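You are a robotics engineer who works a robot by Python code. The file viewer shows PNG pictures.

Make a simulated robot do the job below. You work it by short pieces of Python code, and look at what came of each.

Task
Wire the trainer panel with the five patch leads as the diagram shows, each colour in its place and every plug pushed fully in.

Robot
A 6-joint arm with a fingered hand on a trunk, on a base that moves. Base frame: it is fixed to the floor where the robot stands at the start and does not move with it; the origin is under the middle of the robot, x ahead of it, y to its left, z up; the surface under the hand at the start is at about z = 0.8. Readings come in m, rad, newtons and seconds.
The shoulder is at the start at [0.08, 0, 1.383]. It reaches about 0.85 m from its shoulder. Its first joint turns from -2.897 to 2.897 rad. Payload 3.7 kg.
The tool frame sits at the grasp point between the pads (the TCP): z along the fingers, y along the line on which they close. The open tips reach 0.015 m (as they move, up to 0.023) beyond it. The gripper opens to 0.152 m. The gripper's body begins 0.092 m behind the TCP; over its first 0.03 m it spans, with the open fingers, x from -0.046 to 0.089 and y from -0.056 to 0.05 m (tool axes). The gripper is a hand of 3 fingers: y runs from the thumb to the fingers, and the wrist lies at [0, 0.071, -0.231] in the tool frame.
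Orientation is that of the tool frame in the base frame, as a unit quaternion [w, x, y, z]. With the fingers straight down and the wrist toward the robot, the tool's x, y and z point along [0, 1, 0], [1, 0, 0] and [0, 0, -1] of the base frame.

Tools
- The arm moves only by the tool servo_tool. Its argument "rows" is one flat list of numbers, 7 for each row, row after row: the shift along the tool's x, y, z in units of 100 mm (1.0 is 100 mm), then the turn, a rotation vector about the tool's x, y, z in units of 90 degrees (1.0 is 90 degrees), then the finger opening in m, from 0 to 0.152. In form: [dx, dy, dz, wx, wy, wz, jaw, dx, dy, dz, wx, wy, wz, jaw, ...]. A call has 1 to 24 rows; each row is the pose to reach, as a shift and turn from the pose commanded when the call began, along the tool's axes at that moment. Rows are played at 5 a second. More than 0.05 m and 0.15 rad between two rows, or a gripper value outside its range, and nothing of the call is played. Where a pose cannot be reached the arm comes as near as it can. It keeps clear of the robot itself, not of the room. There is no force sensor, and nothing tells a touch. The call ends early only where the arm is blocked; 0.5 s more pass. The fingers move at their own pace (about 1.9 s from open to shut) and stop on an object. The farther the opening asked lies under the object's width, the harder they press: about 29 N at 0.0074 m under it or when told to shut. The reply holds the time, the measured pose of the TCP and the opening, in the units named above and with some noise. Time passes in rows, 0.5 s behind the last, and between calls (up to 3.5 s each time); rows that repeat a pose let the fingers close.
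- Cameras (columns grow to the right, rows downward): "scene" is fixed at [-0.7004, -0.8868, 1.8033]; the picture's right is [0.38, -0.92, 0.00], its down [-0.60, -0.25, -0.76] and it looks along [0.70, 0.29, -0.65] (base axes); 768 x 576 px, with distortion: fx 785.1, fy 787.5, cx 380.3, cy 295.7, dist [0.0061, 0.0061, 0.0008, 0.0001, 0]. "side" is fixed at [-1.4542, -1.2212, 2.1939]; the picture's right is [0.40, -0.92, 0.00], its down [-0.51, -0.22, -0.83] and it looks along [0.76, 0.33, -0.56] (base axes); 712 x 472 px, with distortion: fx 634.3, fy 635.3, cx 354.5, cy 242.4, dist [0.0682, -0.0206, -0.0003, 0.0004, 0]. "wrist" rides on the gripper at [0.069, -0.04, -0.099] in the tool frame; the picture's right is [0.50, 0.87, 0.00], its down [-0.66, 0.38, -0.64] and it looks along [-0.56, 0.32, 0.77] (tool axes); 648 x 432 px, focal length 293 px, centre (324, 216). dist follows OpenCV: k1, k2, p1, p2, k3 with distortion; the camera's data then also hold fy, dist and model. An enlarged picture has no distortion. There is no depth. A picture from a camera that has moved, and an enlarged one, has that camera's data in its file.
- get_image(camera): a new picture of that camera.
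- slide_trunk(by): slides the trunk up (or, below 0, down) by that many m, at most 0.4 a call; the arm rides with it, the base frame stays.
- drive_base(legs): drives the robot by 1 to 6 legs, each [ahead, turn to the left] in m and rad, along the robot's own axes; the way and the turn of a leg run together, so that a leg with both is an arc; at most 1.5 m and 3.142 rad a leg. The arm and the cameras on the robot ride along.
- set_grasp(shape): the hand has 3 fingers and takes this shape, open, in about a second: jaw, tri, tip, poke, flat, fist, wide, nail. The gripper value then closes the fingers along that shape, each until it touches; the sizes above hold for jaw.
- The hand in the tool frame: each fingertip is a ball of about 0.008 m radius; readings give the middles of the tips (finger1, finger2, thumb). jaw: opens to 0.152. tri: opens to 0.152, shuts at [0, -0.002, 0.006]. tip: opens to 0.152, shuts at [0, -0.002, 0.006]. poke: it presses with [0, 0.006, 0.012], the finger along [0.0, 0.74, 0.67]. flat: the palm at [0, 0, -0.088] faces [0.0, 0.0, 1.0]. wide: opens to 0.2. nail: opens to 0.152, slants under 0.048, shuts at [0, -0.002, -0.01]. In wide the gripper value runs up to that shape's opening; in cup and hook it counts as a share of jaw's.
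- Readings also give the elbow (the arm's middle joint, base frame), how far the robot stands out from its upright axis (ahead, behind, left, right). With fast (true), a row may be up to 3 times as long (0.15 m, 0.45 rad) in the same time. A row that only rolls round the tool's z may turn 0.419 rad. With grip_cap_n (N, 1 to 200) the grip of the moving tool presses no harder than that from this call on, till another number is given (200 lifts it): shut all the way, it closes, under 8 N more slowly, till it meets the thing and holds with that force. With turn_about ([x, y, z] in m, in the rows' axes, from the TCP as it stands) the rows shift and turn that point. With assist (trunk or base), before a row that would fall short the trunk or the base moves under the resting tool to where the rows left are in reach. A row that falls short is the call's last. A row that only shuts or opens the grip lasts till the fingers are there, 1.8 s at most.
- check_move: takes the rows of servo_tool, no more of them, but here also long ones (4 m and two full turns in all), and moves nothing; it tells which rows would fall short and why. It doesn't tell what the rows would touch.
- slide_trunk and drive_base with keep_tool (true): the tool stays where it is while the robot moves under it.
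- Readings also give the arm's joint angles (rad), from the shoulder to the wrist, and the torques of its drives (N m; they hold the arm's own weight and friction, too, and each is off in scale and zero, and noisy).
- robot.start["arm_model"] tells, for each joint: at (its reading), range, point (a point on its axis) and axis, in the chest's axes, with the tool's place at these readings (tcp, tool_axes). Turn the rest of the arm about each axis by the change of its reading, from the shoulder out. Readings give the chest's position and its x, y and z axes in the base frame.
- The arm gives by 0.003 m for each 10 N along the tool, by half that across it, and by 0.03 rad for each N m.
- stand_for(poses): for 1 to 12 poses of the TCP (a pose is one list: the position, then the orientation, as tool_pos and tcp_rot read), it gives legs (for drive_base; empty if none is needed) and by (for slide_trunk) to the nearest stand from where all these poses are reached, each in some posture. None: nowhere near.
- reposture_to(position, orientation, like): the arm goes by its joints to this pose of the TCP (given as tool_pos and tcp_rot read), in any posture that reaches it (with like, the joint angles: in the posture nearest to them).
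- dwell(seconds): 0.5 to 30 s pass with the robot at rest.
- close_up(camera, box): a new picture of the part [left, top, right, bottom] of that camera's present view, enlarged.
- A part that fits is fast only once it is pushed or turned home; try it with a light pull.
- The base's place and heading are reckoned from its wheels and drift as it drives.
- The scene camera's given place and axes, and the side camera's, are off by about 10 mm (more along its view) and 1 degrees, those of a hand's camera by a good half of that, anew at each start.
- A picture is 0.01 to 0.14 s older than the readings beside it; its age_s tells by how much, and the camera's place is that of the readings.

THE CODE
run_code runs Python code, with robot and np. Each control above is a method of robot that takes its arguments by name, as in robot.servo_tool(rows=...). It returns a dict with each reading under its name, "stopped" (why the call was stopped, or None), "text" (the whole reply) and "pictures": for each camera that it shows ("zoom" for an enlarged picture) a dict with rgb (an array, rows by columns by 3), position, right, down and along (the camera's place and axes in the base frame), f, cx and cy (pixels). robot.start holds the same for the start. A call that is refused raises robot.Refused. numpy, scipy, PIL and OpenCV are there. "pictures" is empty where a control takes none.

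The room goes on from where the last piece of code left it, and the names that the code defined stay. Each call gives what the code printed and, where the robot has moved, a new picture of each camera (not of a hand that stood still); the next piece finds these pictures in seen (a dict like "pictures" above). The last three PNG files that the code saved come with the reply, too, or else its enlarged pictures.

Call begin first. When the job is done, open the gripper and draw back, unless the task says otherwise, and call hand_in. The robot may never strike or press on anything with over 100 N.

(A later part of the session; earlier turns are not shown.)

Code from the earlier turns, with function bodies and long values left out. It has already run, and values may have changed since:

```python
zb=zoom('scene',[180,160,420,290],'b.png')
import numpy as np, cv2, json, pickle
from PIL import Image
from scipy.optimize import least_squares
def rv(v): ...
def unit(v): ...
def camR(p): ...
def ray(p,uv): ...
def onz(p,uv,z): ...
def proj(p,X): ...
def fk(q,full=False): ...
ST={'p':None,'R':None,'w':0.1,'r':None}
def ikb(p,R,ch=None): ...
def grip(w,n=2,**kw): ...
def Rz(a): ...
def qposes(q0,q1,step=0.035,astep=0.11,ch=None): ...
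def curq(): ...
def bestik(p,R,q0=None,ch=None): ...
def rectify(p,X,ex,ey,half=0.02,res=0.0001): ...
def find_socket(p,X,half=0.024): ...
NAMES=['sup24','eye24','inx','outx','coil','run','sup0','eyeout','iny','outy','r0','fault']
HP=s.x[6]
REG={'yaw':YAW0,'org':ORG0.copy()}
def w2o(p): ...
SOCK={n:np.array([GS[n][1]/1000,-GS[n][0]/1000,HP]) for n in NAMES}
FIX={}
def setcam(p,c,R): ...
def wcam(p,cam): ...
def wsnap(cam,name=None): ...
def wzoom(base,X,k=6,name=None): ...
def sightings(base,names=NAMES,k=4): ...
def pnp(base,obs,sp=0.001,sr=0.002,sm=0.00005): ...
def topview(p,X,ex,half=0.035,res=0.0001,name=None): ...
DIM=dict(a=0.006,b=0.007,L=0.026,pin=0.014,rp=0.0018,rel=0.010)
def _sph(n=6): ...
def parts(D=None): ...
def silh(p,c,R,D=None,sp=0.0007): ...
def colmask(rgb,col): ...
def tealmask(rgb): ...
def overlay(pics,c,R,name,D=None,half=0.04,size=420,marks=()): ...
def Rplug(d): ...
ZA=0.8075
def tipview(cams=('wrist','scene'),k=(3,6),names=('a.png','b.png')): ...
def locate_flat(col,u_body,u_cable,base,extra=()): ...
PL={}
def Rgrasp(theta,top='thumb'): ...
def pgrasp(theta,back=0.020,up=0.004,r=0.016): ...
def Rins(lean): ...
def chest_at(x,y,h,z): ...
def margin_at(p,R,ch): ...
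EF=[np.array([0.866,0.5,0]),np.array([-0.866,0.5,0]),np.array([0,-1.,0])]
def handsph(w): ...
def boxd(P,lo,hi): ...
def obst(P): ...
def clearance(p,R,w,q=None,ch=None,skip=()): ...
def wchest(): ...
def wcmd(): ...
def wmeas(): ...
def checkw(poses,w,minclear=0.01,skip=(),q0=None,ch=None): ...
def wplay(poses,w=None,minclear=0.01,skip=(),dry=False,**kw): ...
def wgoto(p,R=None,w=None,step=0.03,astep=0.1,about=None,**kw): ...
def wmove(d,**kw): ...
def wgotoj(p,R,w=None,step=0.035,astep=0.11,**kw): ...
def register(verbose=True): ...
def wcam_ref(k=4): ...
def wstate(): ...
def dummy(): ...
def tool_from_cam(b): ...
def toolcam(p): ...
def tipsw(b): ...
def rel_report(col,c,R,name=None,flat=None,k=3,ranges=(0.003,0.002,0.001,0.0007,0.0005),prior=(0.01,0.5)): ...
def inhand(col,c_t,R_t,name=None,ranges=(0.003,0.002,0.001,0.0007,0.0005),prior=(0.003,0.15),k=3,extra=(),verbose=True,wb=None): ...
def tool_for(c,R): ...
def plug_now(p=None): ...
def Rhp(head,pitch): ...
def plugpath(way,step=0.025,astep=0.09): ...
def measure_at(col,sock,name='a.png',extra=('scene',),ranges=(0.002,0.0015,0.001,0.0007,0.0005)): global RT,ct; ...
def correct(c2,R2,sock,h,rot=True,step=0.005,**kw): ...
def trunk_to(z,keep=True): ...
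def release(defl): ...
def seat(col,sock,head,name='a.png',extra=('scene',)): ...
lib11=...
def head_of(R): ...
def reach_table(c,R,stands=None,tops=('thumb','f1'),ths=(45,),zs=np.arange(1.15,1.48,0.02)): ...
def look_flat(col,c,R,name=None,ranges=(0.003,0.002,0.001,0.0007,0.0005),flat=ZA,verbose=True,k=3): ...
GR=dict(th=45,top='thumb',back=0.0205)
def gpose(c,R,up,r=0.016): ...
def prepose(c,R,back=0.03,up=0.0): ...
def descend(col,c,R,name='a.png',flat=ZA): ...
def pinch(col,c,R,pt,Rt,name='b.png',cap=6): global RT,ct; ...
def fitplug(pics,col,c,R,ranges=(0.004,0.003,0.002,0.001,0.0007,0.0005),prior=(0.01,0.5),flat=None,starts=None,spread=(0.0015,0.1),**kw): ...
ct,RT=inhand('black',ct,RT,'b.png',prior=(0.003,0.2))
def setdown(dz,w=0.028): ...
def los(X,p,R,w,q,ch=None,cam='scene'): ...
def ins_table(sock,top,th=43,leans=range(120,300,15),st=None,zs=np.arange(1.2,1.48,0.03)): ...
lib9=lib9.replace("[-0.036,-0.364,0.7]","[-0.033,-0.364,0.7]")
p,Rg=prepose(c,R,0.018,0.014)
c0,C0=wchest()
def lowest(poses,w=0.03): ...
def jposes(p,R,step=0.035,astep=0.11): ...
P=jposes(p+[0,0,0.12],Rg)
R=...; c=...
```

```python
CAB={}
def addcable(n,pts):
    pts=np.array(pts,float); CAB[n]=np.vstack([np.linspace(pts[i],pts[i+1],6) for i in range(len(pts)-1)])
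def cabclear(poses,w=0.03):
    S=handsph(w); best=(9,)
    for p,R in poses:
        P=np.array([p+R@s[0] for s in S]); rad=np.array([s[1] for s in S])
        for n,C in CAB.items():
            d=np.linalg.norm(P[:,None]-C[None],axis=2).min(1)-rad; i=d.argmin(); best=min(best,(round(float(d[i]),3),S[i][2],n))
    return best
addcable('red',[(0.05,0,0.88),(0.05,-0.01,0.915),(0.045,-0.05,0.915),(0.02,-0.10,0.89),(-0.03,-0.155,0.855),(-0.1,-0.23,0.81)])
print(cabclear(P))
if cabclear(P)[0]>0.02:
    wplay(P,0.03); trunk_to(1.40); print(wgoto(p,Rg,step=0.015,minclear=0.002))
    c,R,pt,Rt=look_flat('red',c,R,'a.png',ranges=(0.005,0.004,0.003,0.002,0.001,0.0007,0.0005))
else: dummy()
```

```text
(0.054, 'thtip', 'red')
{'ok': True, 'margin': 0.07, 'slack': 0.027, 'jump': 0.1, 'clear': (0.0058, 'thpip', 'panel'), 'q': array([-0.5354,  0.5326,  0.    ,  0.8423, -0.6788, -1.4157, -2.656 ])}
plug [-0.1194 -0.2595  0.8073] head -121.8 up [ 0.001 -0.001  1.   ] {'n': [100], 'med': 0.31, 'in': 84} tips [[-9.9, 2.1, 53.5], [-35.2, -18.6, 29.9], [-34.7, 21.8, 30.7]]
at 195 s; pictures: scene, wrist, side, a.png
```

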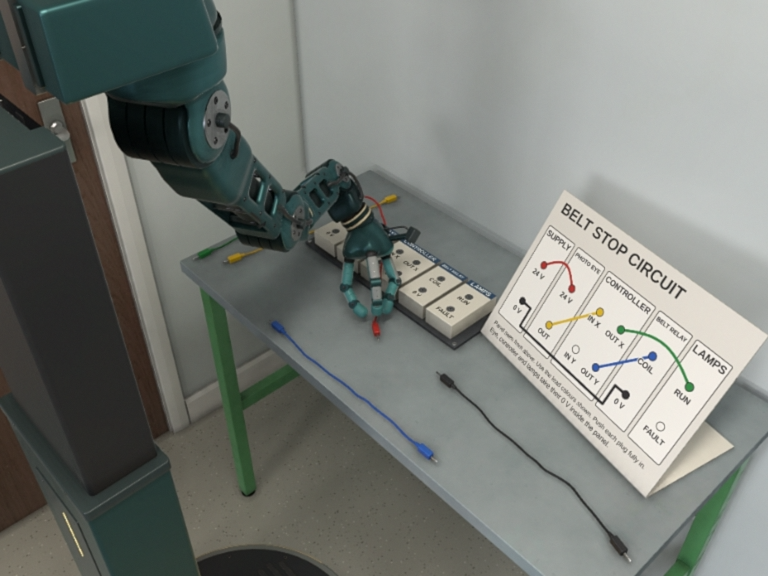

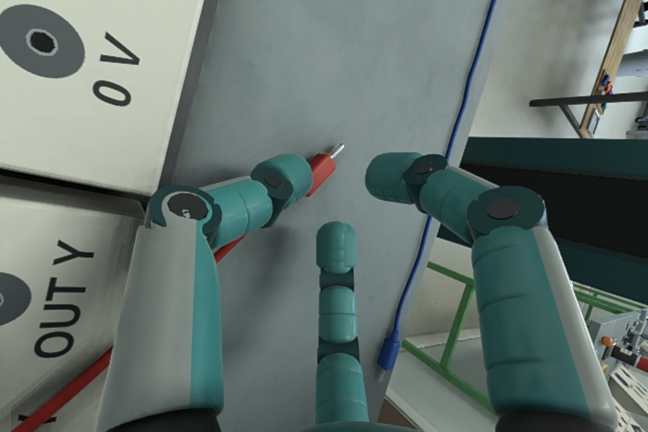

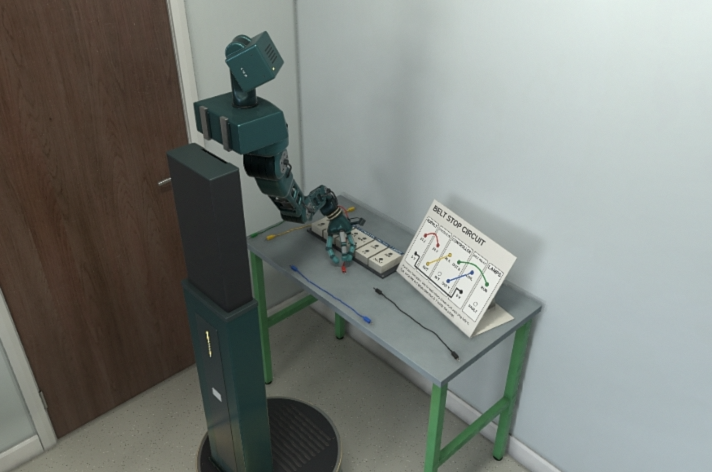

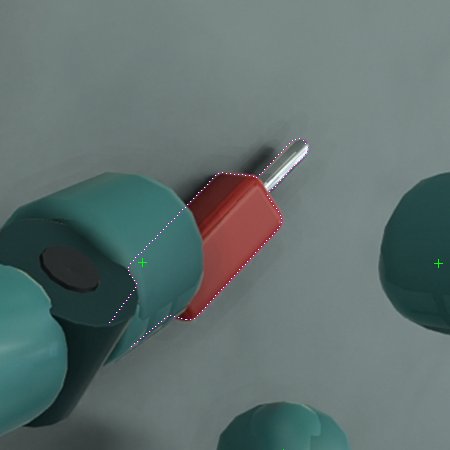

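```python
trunk_to(1.37)
c,R,pt,Rt=descend('red',c,R); wstate(); print(ST['r']['joint torques'])
```

```text
plug [-0.1193 -0.2596  0.8073] head -121.8 up [ 0.001 -0.001  1.   ] {'n': [100], 'med': 0.32, 'in': 81} tips [[-10.2, 2.0, 53.0], [-35.6, -18.7, 29.5], [-35.1, 21.7, 30.3]]
Traceback (most recent call last):
  File "code53", line 3, in <module>
    c,R,pt,Rt=descend('red',c,R); wstate(); print(ST['r']['joint torques'])
              ~~~~~~~^^^^^^^^^^^
RuntimeError: path {'ok': False, 'margin': 0.25, 'slack': 0.044, 'jump': 0.01, 'clear': (0.0013, 'thpip', 'panel'), 'q': array([-0.5246,  0.4679,  0.    ,  1.0126, -0.6716, -1.4899, -2.733 ])}
at 196 s; pictures: scene, wrist, side, 687_zoom.png
```

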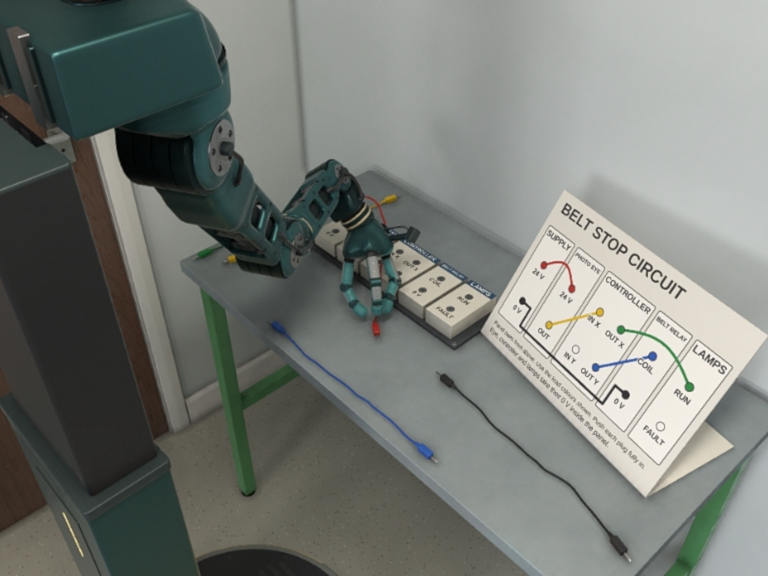

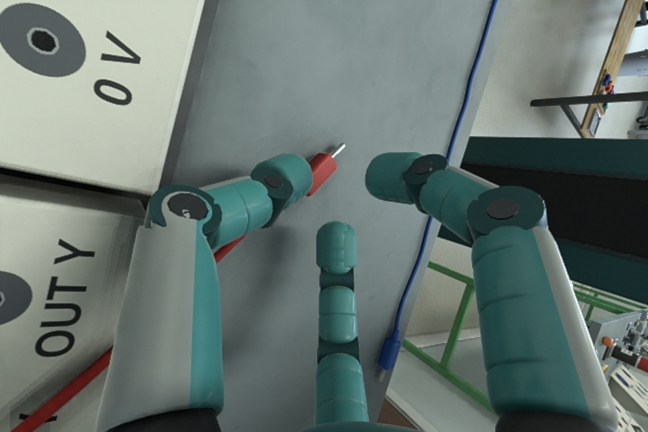

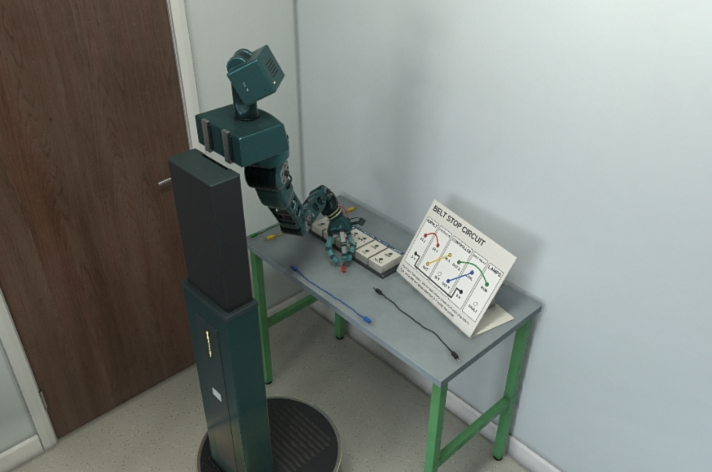

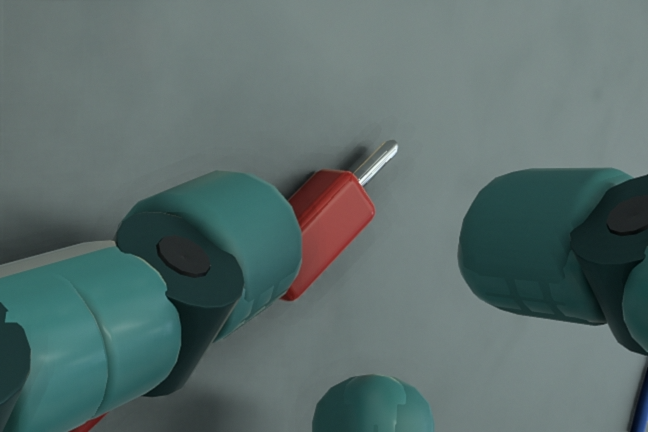

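```python
wb=wsnap('wrist'); tc=toolcam(wb)
for n,u,x in (('pip',(184,206),0.009),('pip',(184,206),0.011),('dip',(273,181),0.007),('dip',(273,181),0.009)):
    o,d=ray(tc,u); print(n,x,o+d*(x-o[0])/d[0])
e=EF[0]; nrm=np.array([0.5,-0.866,0])
for n,u,x in (('pip',(502,208),0.009),('pip',(502,208),0.011),('dip',(424,166),0.007),('dip',(424,166),0.009)):
    o,d=ray(tc,u); X=o+d*(x-o@nrm)/(d@nrm); print('f1',n,x,X@e,X[2])
sb=wsnap('scene'); pt,Rt=tool_from_cam(wb); z=wzoom(sb,pt-Rt[:,2]*0.05,6); im=z['rgb'].copy()
for s in handsph(0.03):
    X=pt+Rt@s[0]; u=proj(z,X)[0]; sc=z['f']/((X-z['position'])@camR(z))[2]; cv2.circle(im,(int(u[0]),int(u[1])),int(s[1]*sc),(255,0,255),1)
Image.fromarray(im).save('a.png')
```

```text
pip 0.009 [ 0.009  -0.0556 -0.0426]
pip 0.011 [ 0.011  -0.0553 -0.0446]
dip 0.007 [ 0.007  -0.0334 -0.0116]
dip 0.009 [ 0.009  -0.0339 -0.0145]
f1 pip 0.009 0.053441982290143485 -0.042212720974132645
f1 pip 0.011 0.052948625230591205 -0.044042882660617046
f1 dip 0.007 0.04061473978095695 -0.006854663854671733
f1 dip 0.009 0.040506615988496864 -0.0096544561219509
at 196 s; pictures: a.png
```

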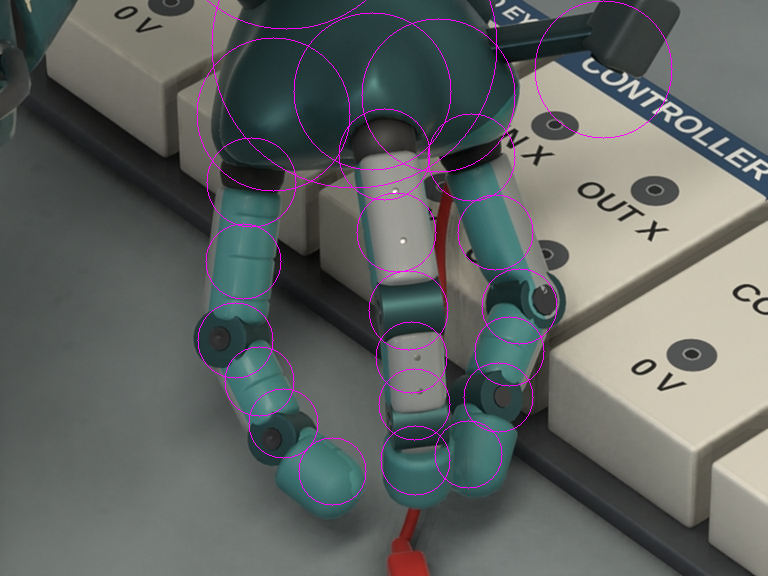

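```python
lib9=lib9.replace("c=e*(0.05+0.02*k)+EZ*(-0.040-0.003*k)","c=e*(0.052+0.02*k)+EZ*(-0.043)").replace("(c,0.012,n+'pip')","(c,0.0115,n+'pip')").replace("(np.array([0.069,-0.04,-0.106]),0.021,'cam')","(np.array([0.076,-0.046,-0.112]),0.022,'cam')"); exec(lib9); open('lib9.py','w').write(lib9)
lib11=lib11.replace("R=Rhp(head_of(R),0); return c+R@pgrasp(GR['th'],GR['back'],up,r),R@Rgrasp(GR['th'],GR['top'])",
 "R0=Rhp(head_of(R),0); R=Rhp(head_of(R)+GR.get('dyaw',0),0); return c-R0[:,0]*GR['back']+R@pgrasp(GR['th'],0,up,r),R@Rgrasp(GR['th'],GR['top'])").replace("GR=dict(th=45,top='thumb',back=0.0205)","GR=globals().get('GR')")
exec(lib11); open('lib11.py','w').write(lib11)
GR.update(th=41,dyaw=8,back=0.0205)
for up in (0.02,0.014,0.008,0.002):
    p,Rg=gpose(c,R,up); print(clearance(p,Rg,0.026,skip=('tip','dip'))[:1],margin_at(p,Rg,wchest())[0])
p,Rg=gpose(c,R,0.028); wgoto(p,Rg,w=0.026,step=0.01,minclear=0.002)
c,R,pt,Rt=descend('red',c,R); wstate(); print(ST['r']['joint torques'])
```

```text
[(0.0052, 'thpip', 'panel')] 0.12728442741421508
[(0.0032, 'thpip', 'panel')] 0.14259807712778372
[(0.003, 'thpip', 'panel')] 0.15829660022800418
[(0.003, 'thpip', 'panel')] 0.17443627327913225
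plug [-0.1183 -0.2608  0.8074] head -121.7 up [-0.001 -0.001  1.   ] {'n': [73], 'med': 0.22, 'in': 64} tips [[0.7, 3.4, 47.9], [-19.6, -17.9, 28.4], [-23.2, 17.6, 27.4]]
plug [-0.119  -0.2598  0.8072] head -121.9 up [ 0.001 -0.001  1.   ] {'n': [118], 'med': 0.27, 'in': 102} tips [[0.8, 3.2, 32.3], [-20.5, -17.7, 13.0], [-27.2, 19.0, 11.4]]
plug [-0.1186 -0.2605  0.8071] head -121.8 up [ 0.001 -0.001  1.   ] {'n': [122], 'med': 0.27, 'in': 108} tips [[1.9, 2.0, 23.7], [-19.3, -18.9, 4.3], [-24.3, 17.5, 3.7]]
t 198.4 p [-0.1093 -0.2452  0.8219] w 0.0262 tips [[0.0177, 0.0111, 0.0067], [-0.0178, 0.0112, 0.0054], [0.0001, -0.0208, 0.0062]] q [-0.546, 0.398, 0.0, 1.105, -0.667, -1.421, -2.833] chest z 1.3718
[-0.64, 9.59, 0.27, 2.78, -0.16, 0.0, 0.05]
at 198 s; pictures: scene, wrist, side, a.png
```

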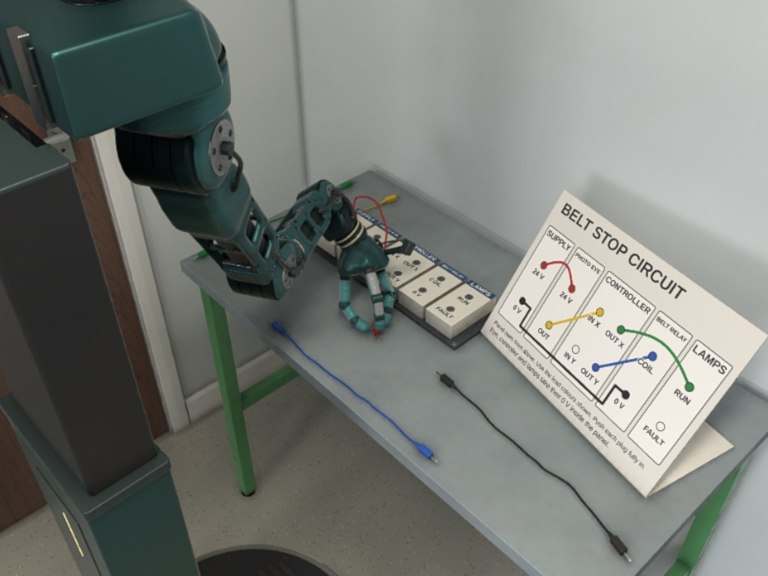

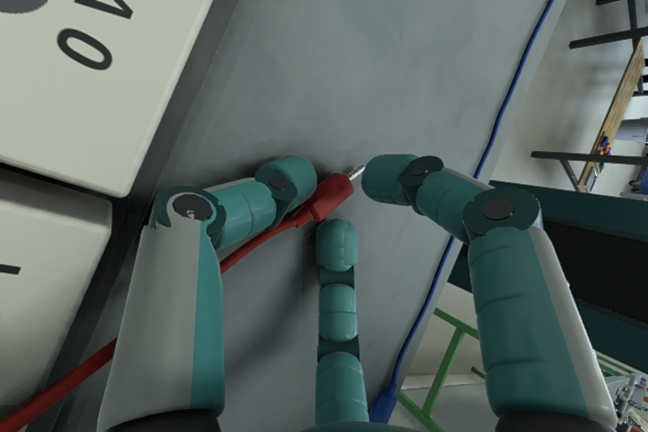

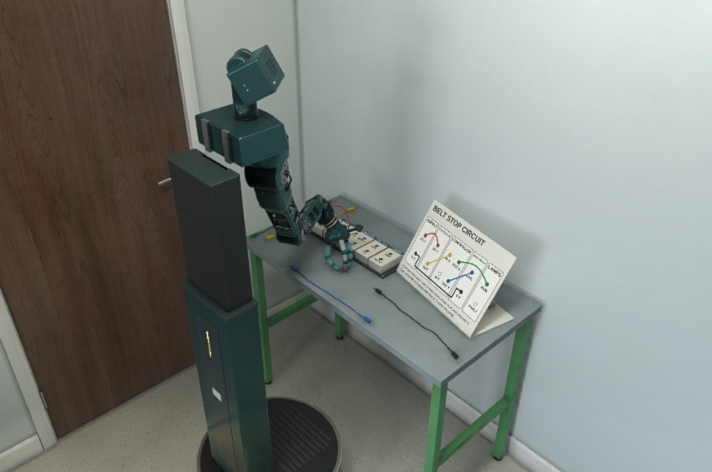

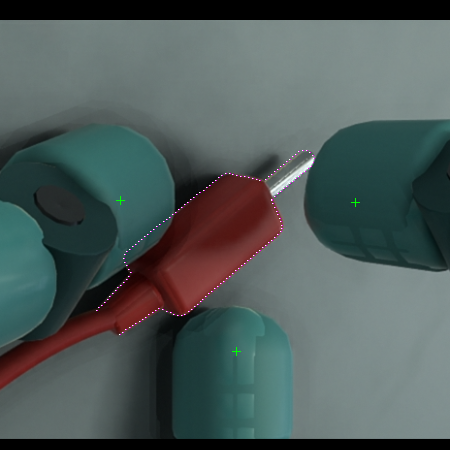

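```python
pinch('red',c,R,pt,Rt,cap=7); wstate()
grip(0.0,3,grip_cap_n=10); ct,RT=inhand('red',ct,RT,'a.png',prior=(0.0015,0.12)); wstate()
```

```text
plug [-0.1169 -0.2589  0.8072] head -119.6 up [ 0.001 -0.001  1.   ] {'n': [43], 'med': 0.48, 'in': 25} tips [[-5.1, 0.5, 16.4], [-18.8, -14.1, 2.0], [-21.5, 12.2, 2.6]]
in hand c [ 4.7  3.1 21.9] ax [0.5919 0.412  0.6928] tilt from z 46.1 tip [13.1  9.  31.8] {'n': [47], 'med': 0.22, 'in': 41} w 0.0137
  tips in plug frame mm [[-9.5, -0.3, 16.0], [-19.4, -13.4, 1.2], [-21.0, 11.7, 3.3]]
t 202.8 p [-0.1096 -0.2448  0.8313] w 0.0137 tips [[0.009, 0.0041, 0.0038], [-0.0127, 0.007, 0.0064], [0.0001, -0.0147, 0.006]] q [-0.548, 0.389, 0.0, 1.162, -0.661, -1.457, -2.862] chest z 1.3718
in hand c [ 4.4  3.5 22.7] ax [0.5921 0.4054 0.6965] tilt from z 45.9 tip [12.8  9.3 32.6] {'n': [47], 'med': 0.16, 'in': 43} w 0.0129
  tips in plug frame mm [[-11.9, 0.0, 15.9], [-20.0, -12.7, 2.1], [-21.5, 12.0, 4.3]]
t 203.5 p [-0.1095 -0.2447  0.8313] w 0.0129 tips [[0.0072, 0.0038, 0.003], [-0.0127, 0.007, 0.0064], [0.0005, -0.0141, 0.0054]] q [-0.548, 0.391, 0.0, 1.161, -0.661, -1.457, -2.861] chest z 1.3718
at 204 s; pictures: scene, wrist, side, b.png, a.png
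```

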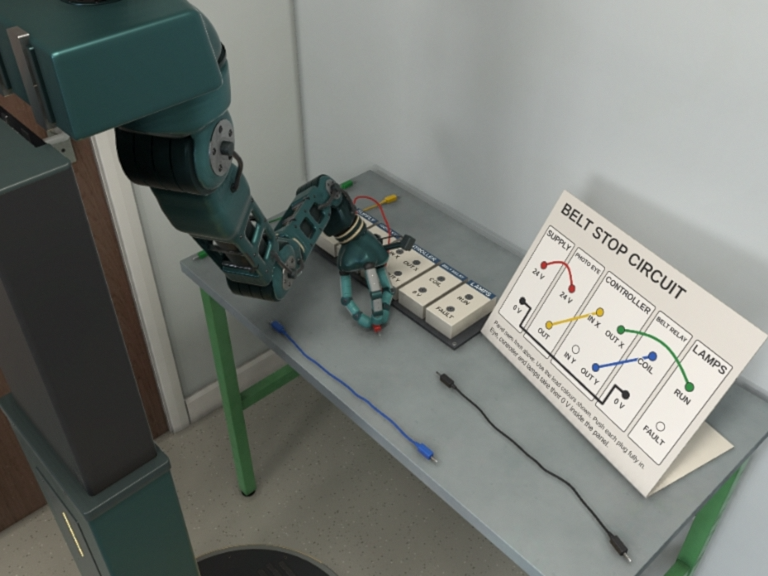

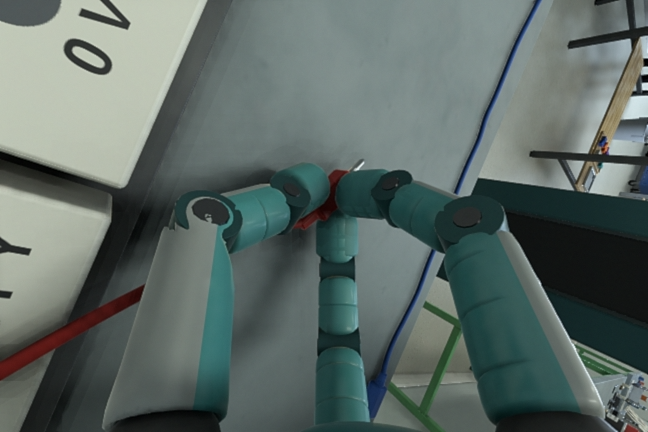

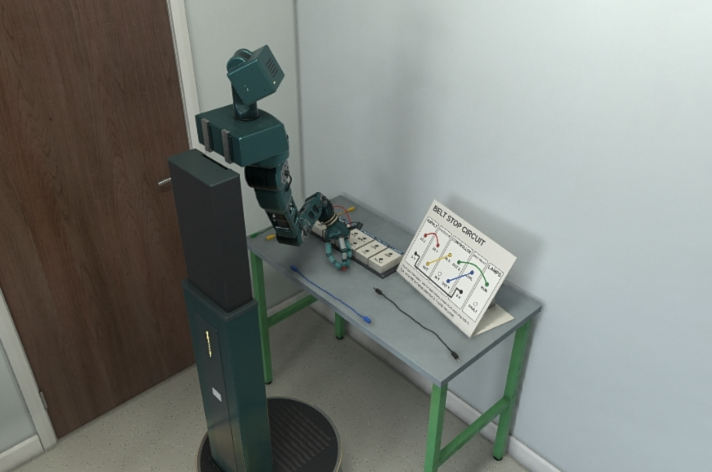

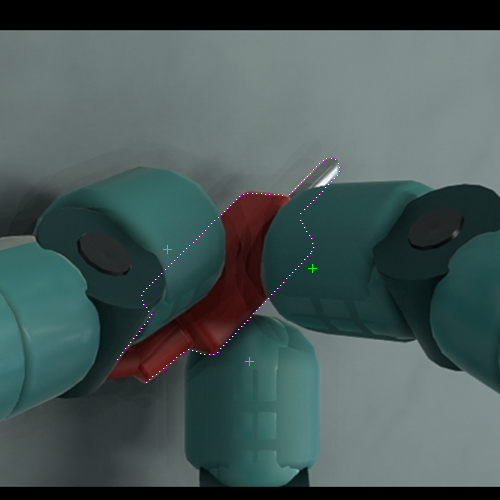

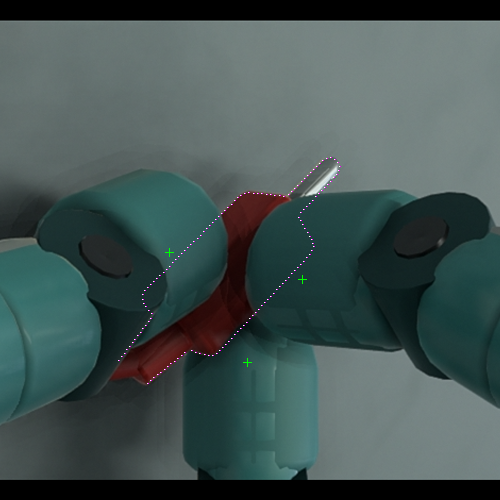

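```python
S=SOCK['eye24']; LEAN=-178
way=[([-0.11,-0.235,0.87],Rhp(-122,20)),([-0.06,-0.17,0.905],Rhp(-150,55)),([0.0,-0.10,0.905],Rhp(-172,85)),(S+[0,0,0.05],Rhp(LEAN,90)),(S+[0,0,0.022],Rhp(LEAN,90))]
c0,C0=wchest()
for z in (1.40,1.37,1.34,1.31): print(z,checkw(plugpath(way+[(S-[0,0,0.012],Rhp(LEAN,90))]),0.0,ch=(np.r_[c0[:2],z],C0),skip=('panel',)))
print(wplay(plugpath(way[:3],0.02,0.07),minclear=0.002)); ct,RT=inhand('red',ct,RT,'a.png',prior=(0.0015,0.12))
```

```text
1.4 {'ok': False, 'why': 'reach', 'p': array([ 0.0376, -0.0728,  0.8685])}
1.37 {'ok': True, 'margin': 0.13, 'slack': 0.007, 'jump': 0.19, 'clear': (0.019, 'f2pip', 'plug_sup24'), 'q': array([-0.7743,  0.6388,  0.    ,  0.5344, -1.3654, -1.3361, -0.5545])}
1.34 {'ok': True, 'margin': 0.06, 'slack': 0.026, 'jump': 0.24, 'clear': (0.019, 'f2pip', 'plug_sup24'), 'q': array([-0.7743,  0.5539,  0.    ,  0.8226, -1.3227, -1.382 , -0.7571])}
1.31 {'ok': False, 'margin': -0.0, 'slack': 0.043, 'jump': 0.34, 'clear': (0.019, 'f2pip', 'plug_sup24'), 'q': array([-0.7743,  0.5188,  0.    ,  1.0034, -1.2985, -1.4195, -0.8999])}
{'ok': True, 'margin': 0.13, 'slack': 0.076, 'jump': 0.11, 'clear': (0.0124, 'thpip', 'panel'), 'q': array([-0.7675,  0.2961,  0.    ,  1.4753, -1.1819, -1.4205, -1.237 ])}
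in hand c [ 4.3  3.9 23.5] ax [0.6168 0.4053 0.6748] tilt from z 47.6 tip [13.1  9.7 33.1] {'n': [51], 'med': 0.12, 'in': 51} w 0.0129
  tips in plug frame mm [[-12.1, 0.4, 16.8], [-20.7, -12.2, 3.2], [-21.8, 12.6, 5.6]]
at 210 s; pictures: scene, wrist, side, a.png
```

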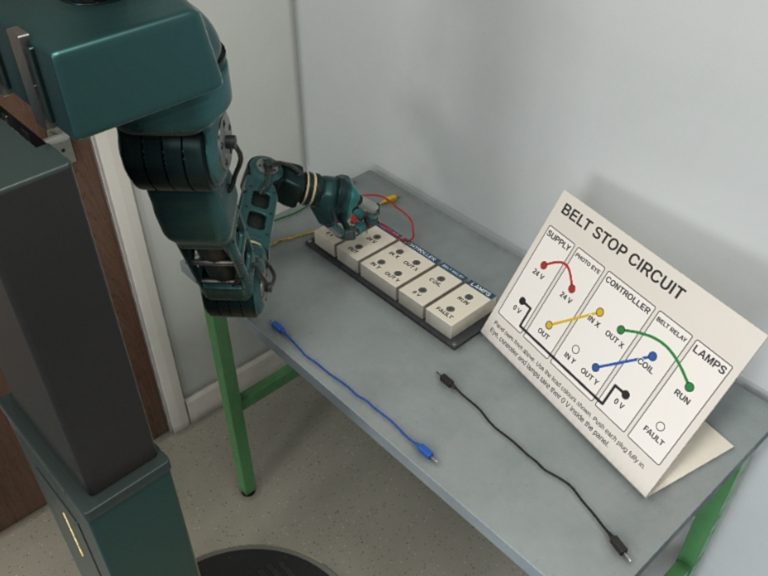

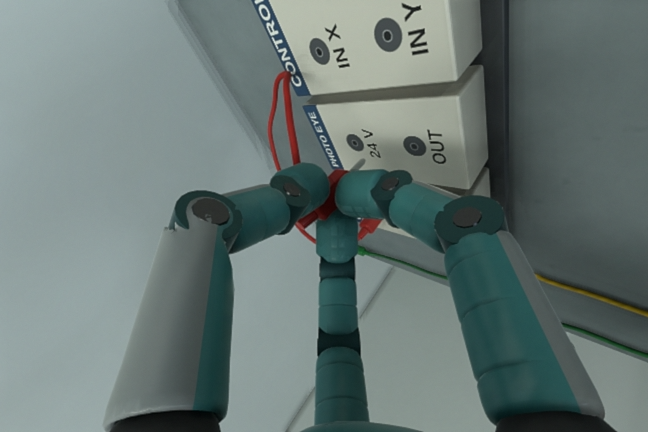

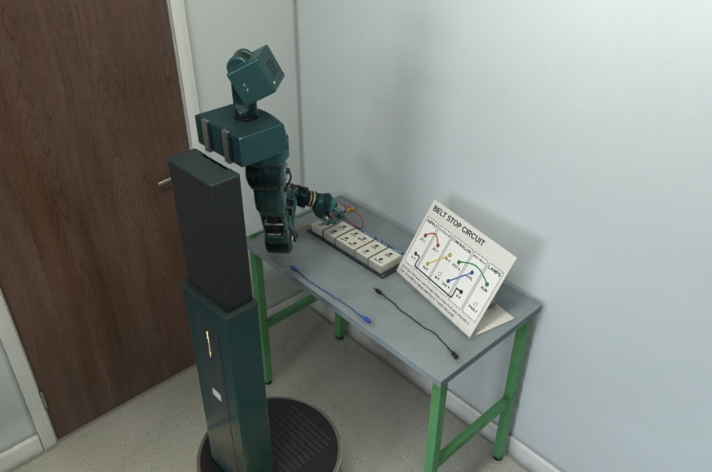

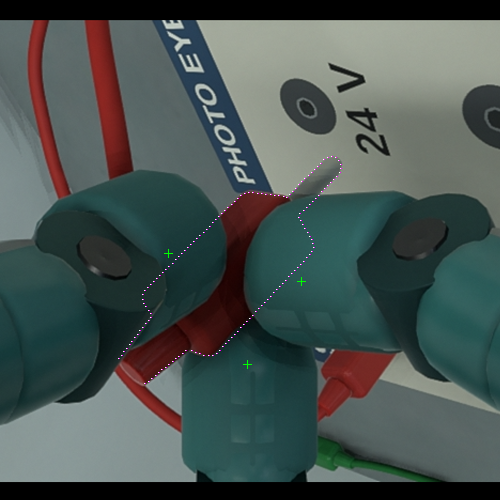

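```python
def align(col,sock,extra=('scene',),name='a.png'):
    c2,R2,pt,Rt=measure_at(col,sock,None,extra)
    correct(c2,R2,sock,0.003); 
    for i in range(4):
        c2,R2,pt,Rt=measure_at(col,sock,name,extra); e=c2+R2[:,0]*DIM['pin']-SOCK[sock]
        if np.hypot(*e[:2])<0.0006 and e[2]<0.0035: break
        wmove([-0.65*e[0],-0.65*e[1],min(0,0.002-e[2])*0.7],step=0.005,minclear=-0.002)
    return c2,R2,pt,Rt
trunk_to(1.335)
print(wplay(plugpath([(S+[0,0,0.05],Rhp(LEAN,90)),(S+[0,0,0.023],Rhp(LEAN,90))],0.015),minclear=0.002))
c2,R2,pt,Rt=align('red','eye24')
```

```text
{'ok': True, 'margin': 0.54, 'slack': 0.05, 'jump': 0.1, 'clear': (0.0223, 'f1pip', 'panel'), 'q': array([-0.7831,  0.4991,  0.    ,  1.0612, -1.3105, -1.4376, -0.9034])}
pnp 0 tip-sock [-1.42  0.37  8.67] face-sock [-1.4   0.52 22.97] ax [-0.0014 -0.0107 -0.9999] {'n': [48, 18], 'med': 0.26, 'in': 55} ct [ 4.6  3.8 23.2] tilt 48.0 tool-cmd [-1.2  0.9 -0.1]
   tq [-0.16, 11.72, 0.44, 3.75, -0.99, -0.04, 0.06] w 0.0129
pnp 0 tip-sock [ 1.39 -0.14  4.55] face-sock [ 1.38 -0.29 18.84] ax [ 0.0007  0.0106 -0.9999] {'n': [49, 25], 'med': 0.43, 'in': 60} ct [ 4.9  3.4 22.2] tilt 47.7 tool-cmd [1.1 1.  0.9]
   tq [-0.72, 11.93, 0.38, 3.61, -1.1, 0.07, 0.07] w 0.0129
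pnp 0 tip-sock [1.97 0.98 1.62] face-sock [ 2.39  1.17 15.91] ax [-0.0289 -0.0132 -0.9995] {'n': [50, 25], 'med': 0.49, 'in': 51} ct [ 4.3  4.1 23.9] tilt 49.4 tool-cmd [1.6 1.4 0.7]
   tq [-0.82, 11.95, 0.5, 3.57, -1.17, -0.05, 0.04] w 0.0129
pnp 0 tip-sock [-2.76 -4.35  3.23] face-sock [-3.02 -4.73 17.53] ax [ 0.0183  0.0268 -0.9995] {'n': [51, 31], 'med': 0.5, 'in': 58} ct [ 5.7  2.6 20.3] tilt 46.8 tool-cmd [ 0.5 -1.9  0.2]
   tq [-0.6, 11.7, 0.24, 3.96, -1.06, -0.02, 0.02] w 0.0129
pnp 0 tip-sock [-0.22  0.4   1.59] face-sock [ 0.03  0.3  15.89] ax [-0.0171  0.0067 -0.9998] {'n': [42, 32], 'med': 0.24, 'in': 54} ct [ 5.8  3.  20.8] tilt 48.7 tool-cmd [ 1.5  0.  -0. ]
   tq [-0.2, 11.95, 0.22, 3.51, -1.15, -0.14, 0.07] w 0.0129
at 215 s; pictures: scene, wrist, side, a.png
```

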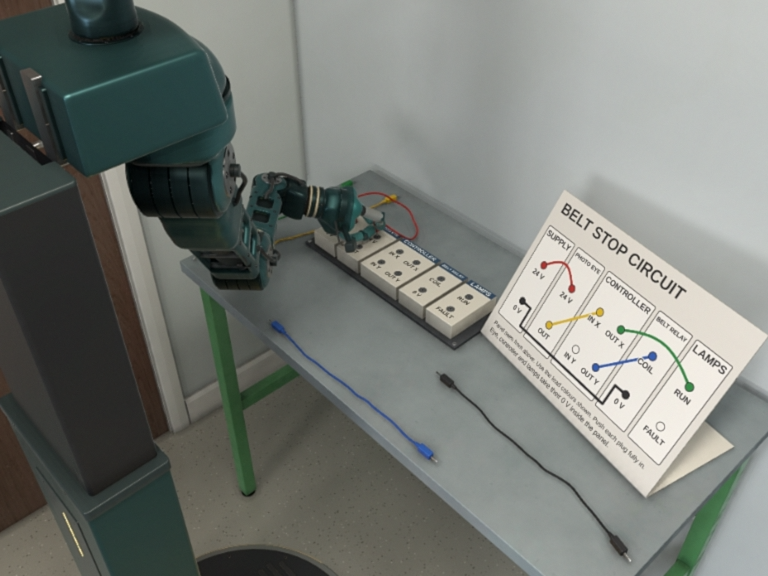

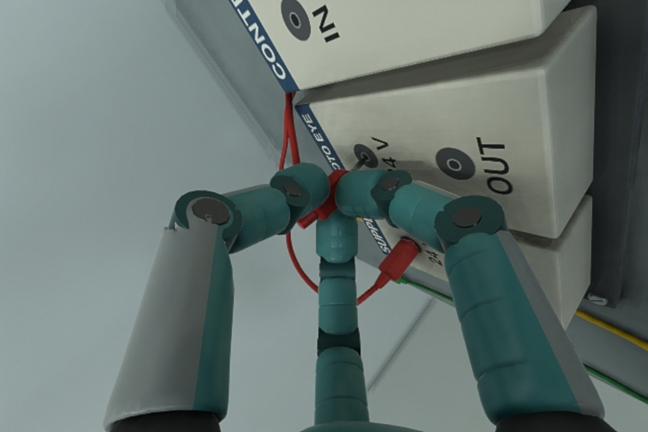

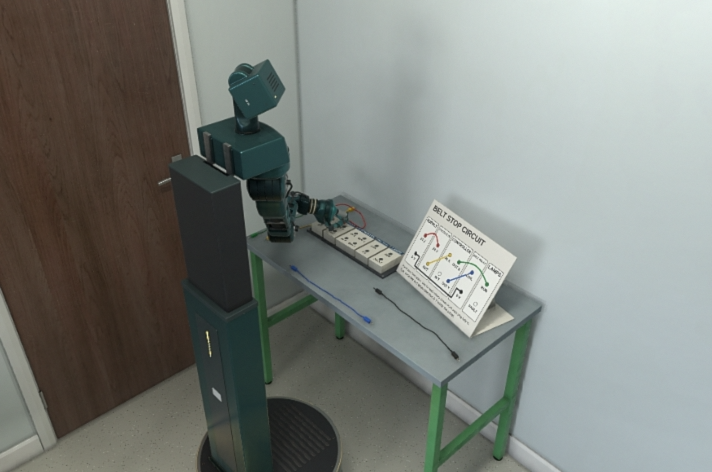

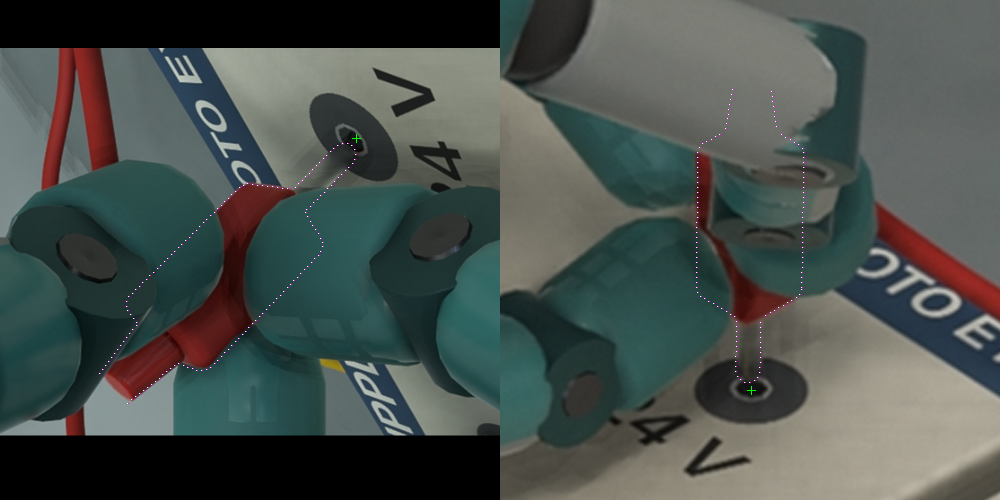

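```python
b=wsnap('wrist'); ims=[]
for n in ('eyeout','inx','eye24'):
    z=wzoom(b,SOCK[n],4); im,g=rectify(z,SOCK[n],[1,0,0],[0,1,0],0.024,0.0002); ims.append(im); f=im.astype(float); sat=(f.max(2)-f.min(2))/(f.max(2)+1)
    print(n,find_socket(z,SOCK[n]),np.percentile(f.mean(2)[sat<0.25],[5,25,50,75,95]),f[120,140])
Image.fromarray(np.hstack(ims)).save('a.png')
```

```text
eyeout None [ 38.      87.     119.6667 143.     152.6667] [121. 129. 126.]
inx (array([ 0.0508, -0.1403,  0.8437]), np.float64(0.007802152435949207)) [ 72.     168.     173.6667 176.3333 177.6667] [121. 131. 130.]
eye24 None [ 35.3333  79.3333 126.     146.6667 157.3333] [ 93. 100.  98.]
at 215 s; pictures: a.png
```

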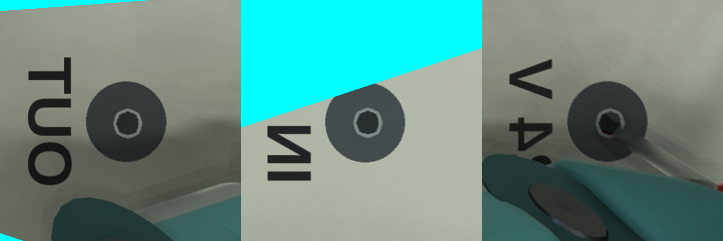

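```python
lib12=r'''
RSOCK=0.008
def ring_points(p,X,search=0.005):
    res=0.0001; im,g=rectify(p,X,[1,0,0],[0,1,0],search+0.011,res); n0=len(g)//2
    bad=cv2.dilate((((im[...,0]<3)&(im[...,1]>200))|(tealmask(im)>0)).astype(np.uint8),np.ones((9,9),np.uint8))>0
    f=im.astype(np.float32); sat=(f.max(2)-f.min(2))/(f.max(2)+10); bad|=cv2.dilate((sat>0.42).astype(np.uint8),np.ones((7,7),np.uint8))>0
    L=cv2.GaussianBlur(np.log(f.mean(2)+5),(0,0),1.5)
    A=np.linspace(0,2*np.pi,72,endpoint=False); cs,sn=np.cos(A),np.sin(A); k=int(search/res); o=np.arange(-k,k+1,3)
    sc=np.zeros((len(o),len(o)))
    for c_,s_ in zip(cs,sn):
        I=lambda r:(np.round(n0+o[:,None]+r*s_/res).astype(int),np.round(n0+o[None,:]+r*c_/res).astype(int))
        a,b,cc=I(RSOCK+0.0005),I(RSOCK-0.0005),I(RSOCK-0.003)
        sc+=np.clip(np.minimum(L[a]-L[b],L[a]-L[cc]),0,0.5)*(~bad[a])*(~bad[b])
    iy,ix=np.unravel_index(sc.argmax(),sc.shape); c=np.array([o[ix],o[iy]],float)
    t=np.arange(-9,10); pts=[]
    for c_,s_ in zip(cs,sn):
        r=RSOCK/res+t; xs=(n0+c[0]+r*c_).astype(np.float32); ys=(n0+c[1]+r*s_).astype(np.float32)
        if bad[np.round(ys).astype(int),np.round(xs).astype(int)].any(): continue
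        v=np.exp(cv2.remap(L,xs[None],ys[None],cv2.INTER_LINEAR)[0]); lo,hi=v[:2].mean(),v[-2:].mean()
        if hi/lo<1.4: continue
        d=np.diff(v); 
        if d.min()<-0.06*(hi-lo): continue
        w=np.maximum(d,0)**2; rr=((r[:-1]+0.5)*w).sum()/w.sum(); pts.append((c+rr*np.array([c_,s_]))*res)
    if len(pts)<24: return None
    pts=np.array(pts); s=least_squares(lambda x:(np.linalg.norm(pts-x[:2],axis=1)-x[2])/0.00008,np.r_[c*res,RSOCK],loss='cauchy',x_scale=1e-3)
    ok=np.abs(s.fun)<2.5
    if ok.sum()<24 or abs(s.x[2]-RSOCK)>0.0004: return None
    return np.array(X)+np.r_[s.x[:2],0],s.x[2],np.array(X)+np.c_[pts[ok],np.zeros(ok.sum())]
def sightings(base,names=NAMES,k=None,search=0.005,maxn=6):
    out=[]; Rc=camR(base); dist={n:np.linalg.norm(SOCK[n]-base['position']) for n in names}
    for n in sorted(names,key=dist.get):
        v=(SOCK[n]-base['position'])
        if -v[2]/dist[n]<0.2 or v@Rc[:,2]<0.03: continue
        kk=np.clip(432/(base['f']*0.034/(v@Rc[:,2])),1.5,6)
        z=wzoom(base,SOCK[n],kk)
        if z is None: continue
        f=ring_points(z,SOCK[n],search)
        if f is None: continue
        d=(f[0]-z['position'])@Rc; E=(f[2]-z['position'])@Rc
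        out.append((n,SOCK[n],d[:2]/d[2],f[0]-SOCK[n],E/E[:,2:3],f[1]))
        if len(out)>=maxn: break
    return out
def pnp(base,obs,sp=0.0015,sr=0.0015,sm=0.0002):
    c0,R0=np.array(base['position']),camR(base)
    def res(x):
        out=[]; c=c0+x[3:]; R=rv(x[:3])@R0
        for o in obs:
            D=o[4]@R.T; X=c+D*((HP-c[2])/D[:,2:3]); e=(np.linalg.norm(X-o[1],axis=1)-RSOCK)/sm; out+=list(np.sign(e)*np.sqrt(2*(np.sqrt(1+e*e)-1)))
        return np.r_[out,x[:3]/sr,x[3:]/sp]
    x0=np.r_[0,0,0,-np.mean([o[3] for o in obs],0)]
    s=least_squares(res,x0,x_scale=1e-3)
    q=setcam(base,c0+s.x[3:],rv(s.x[:3])@R0); q['pnp']=(s.x,np.sqrt(np.mean(s.fun[:-6]**2))*sm,len(obs)); return q
def wcam_ref(k=4):
    b=wsnap('wrist'); ob=sightings(b); return pnp(b,ob) if len(ob)>=1 else b
def register(verbose=True):
    for it in range(2):
        b=wsnap('wrist'); ob=sightings(b,search=0.02 if it==0 else 0.005,maxn=12)
        if len(ob)<3: print('few sockets',len(ob)); return None
        A=np.array([o[1][:2] for o in ob]); B=A+np.array([o[3][:2] for o in ob]); a=A-A.mean(0); bb=B-B.mean(0)
        th=np.arctan2((a[:,0]*bb[:,1]-a[:,1]*bb[:,0]).sum(),(a*bb).sum()); t=np.r_[B.mean(0),0]-Rz(th)@np.r_[A.mean(0),0]
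        REG['org']=w2o(t); REG['yaw']+=th
        if verbose: print('register',len(ob),t*1000,np.degrees(th),'res',np.abs(bb@Rz(th)[:2,:2]-a).max()*1000)
    return b
'''
open('lib12.py','w').write(lib12); exec(lib12)
b=wsnap('wrist'); ob=sightings(b); print([(o[0],np.round(o[3][:2]*1000,2).tolist(),len(o[4]),round(o[5]*1000,2)) for o in ob]); print(pnp(b,ob)['pnp'])
c2,R2,pt,Rt=measure_at('red','eye24')
```

```text
[('eyeout', [1.12, 0.25], 72, np.float64(8.06)), ('inx', [0.73, 0.41], 54, np.float64(8.01)), ('eye24', [0.97, 0.23], 63, np.float64(8.05)), ('sup24', [1.26, 0.41], 41, np.float64(8.07))]
(array([-0.0022,  0.0001,  0.0003, -0.0012, -0.0003,  0.0004]), np.float64(6.388302404614536e-05), 4)
pnp 4 tip-sock [0.81 1.35 0.73] face-sock [ 0.83  1.22 15.03] ax [-0.0013  0.0088 -1.    ] {'n': [43, 25], 'med': 0.17, 'in': 50} ct [ 4.6  3.9 23.2] tilt 47.8 tool-cmd [ 0.2 -0.4  0.3]
   tq [-0.2, 11.95, 0.22, 3.51, -1.15, -0.14, 0.07] w 0.0129
at 215 s; pictures: a.png
```

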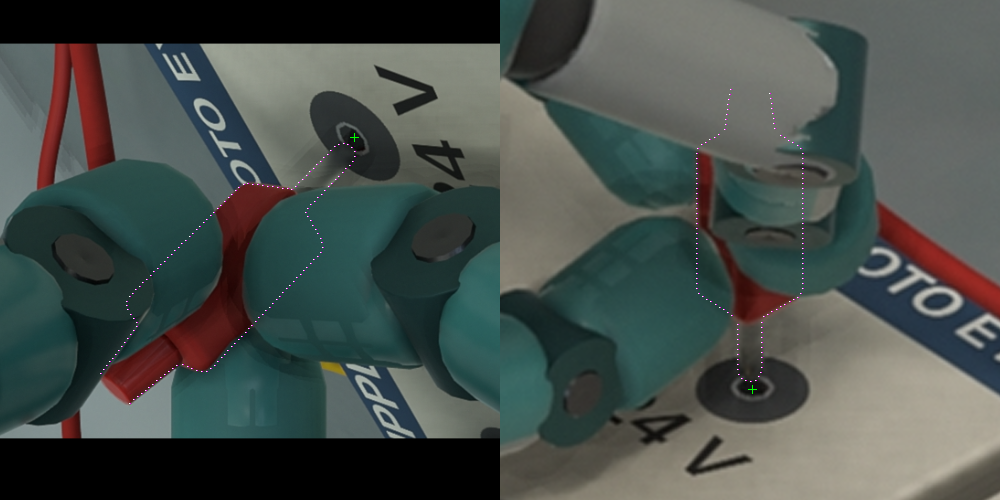

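```python
wmove([-0.0007,-0.0011,0.0003],step=0.005,minclear=-0.002); c2,R2,pt,Rt=measure_at('red','eye24',None)
e=c2+R2[:,0]*DIM['pin']-S
if np.hypot(*e[:2])<0.0009:
    wmove([-e[0]*0.5,-e[1]*0.5,-e[2]-0.0025],step=0.001,minclear=-0.002); c2,R2,pt,Rt=measure_at('red','eye24','a.png')
    if c2[2]-HP<0.0128:
        wmove([0,0,-0.004],step=0.001,minclear=-0.002); c2,R2,pt,Rt=measure_at('red','eye24','b.png')
else: dummy()
```

```text
pnp 4 tip-sock [-0.13 -0.4   2.06] face-sock [ 0.3  -0.23 16.35] ax [-0.0303 -0.0118 -0.9995] {'n': [48, 29], 'med': 0.3, 'in': 61} ct [ 4.6  3.9 23.3] tilt 49.4 tool-cmd [ 0.3 -0.7  1.4]
   tq [-0.47, 11.63, 0.24, 3.7, -1.06, -0.07, 0.06] w 0.0129
pnp 4 tip-sock [-0.46 -0.11 -1.79] face-sock [-0.2  -0.14 12.5 ] ax [-0.0183  0.0021 -0.9998] {'n': [38, 20], 'med': 0.16, 'in': 47} ct [ 4.8  3.9 22.9] tilt 48.8 tool-cmd [ 0.1 -0.7  1.9]
   tq [-0.56, 11.94, 0.35, 3.15, -1.07, 0.01, 0.06] w 0.0129
pnp 4 tip-sock [-0.86 -0.43 -3.67] face-sock [-0.91 -0.29 10.63] ax [ 0.0035 -0.0101 -0.9999] {'n': [35, 12], 'med': 0.12, 'in': 41} ct [ 4.7  3.1 22.1] tilt 47.7 tool-cmd [-0.4 -0.3  3.2]
   tq [-0.38, 10.21, 0.48, 2.84, -0.41, -0.06, -0.06] w 0.0118
at 219 s; pictures: scene, wrist, side, a.png, b.png
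```

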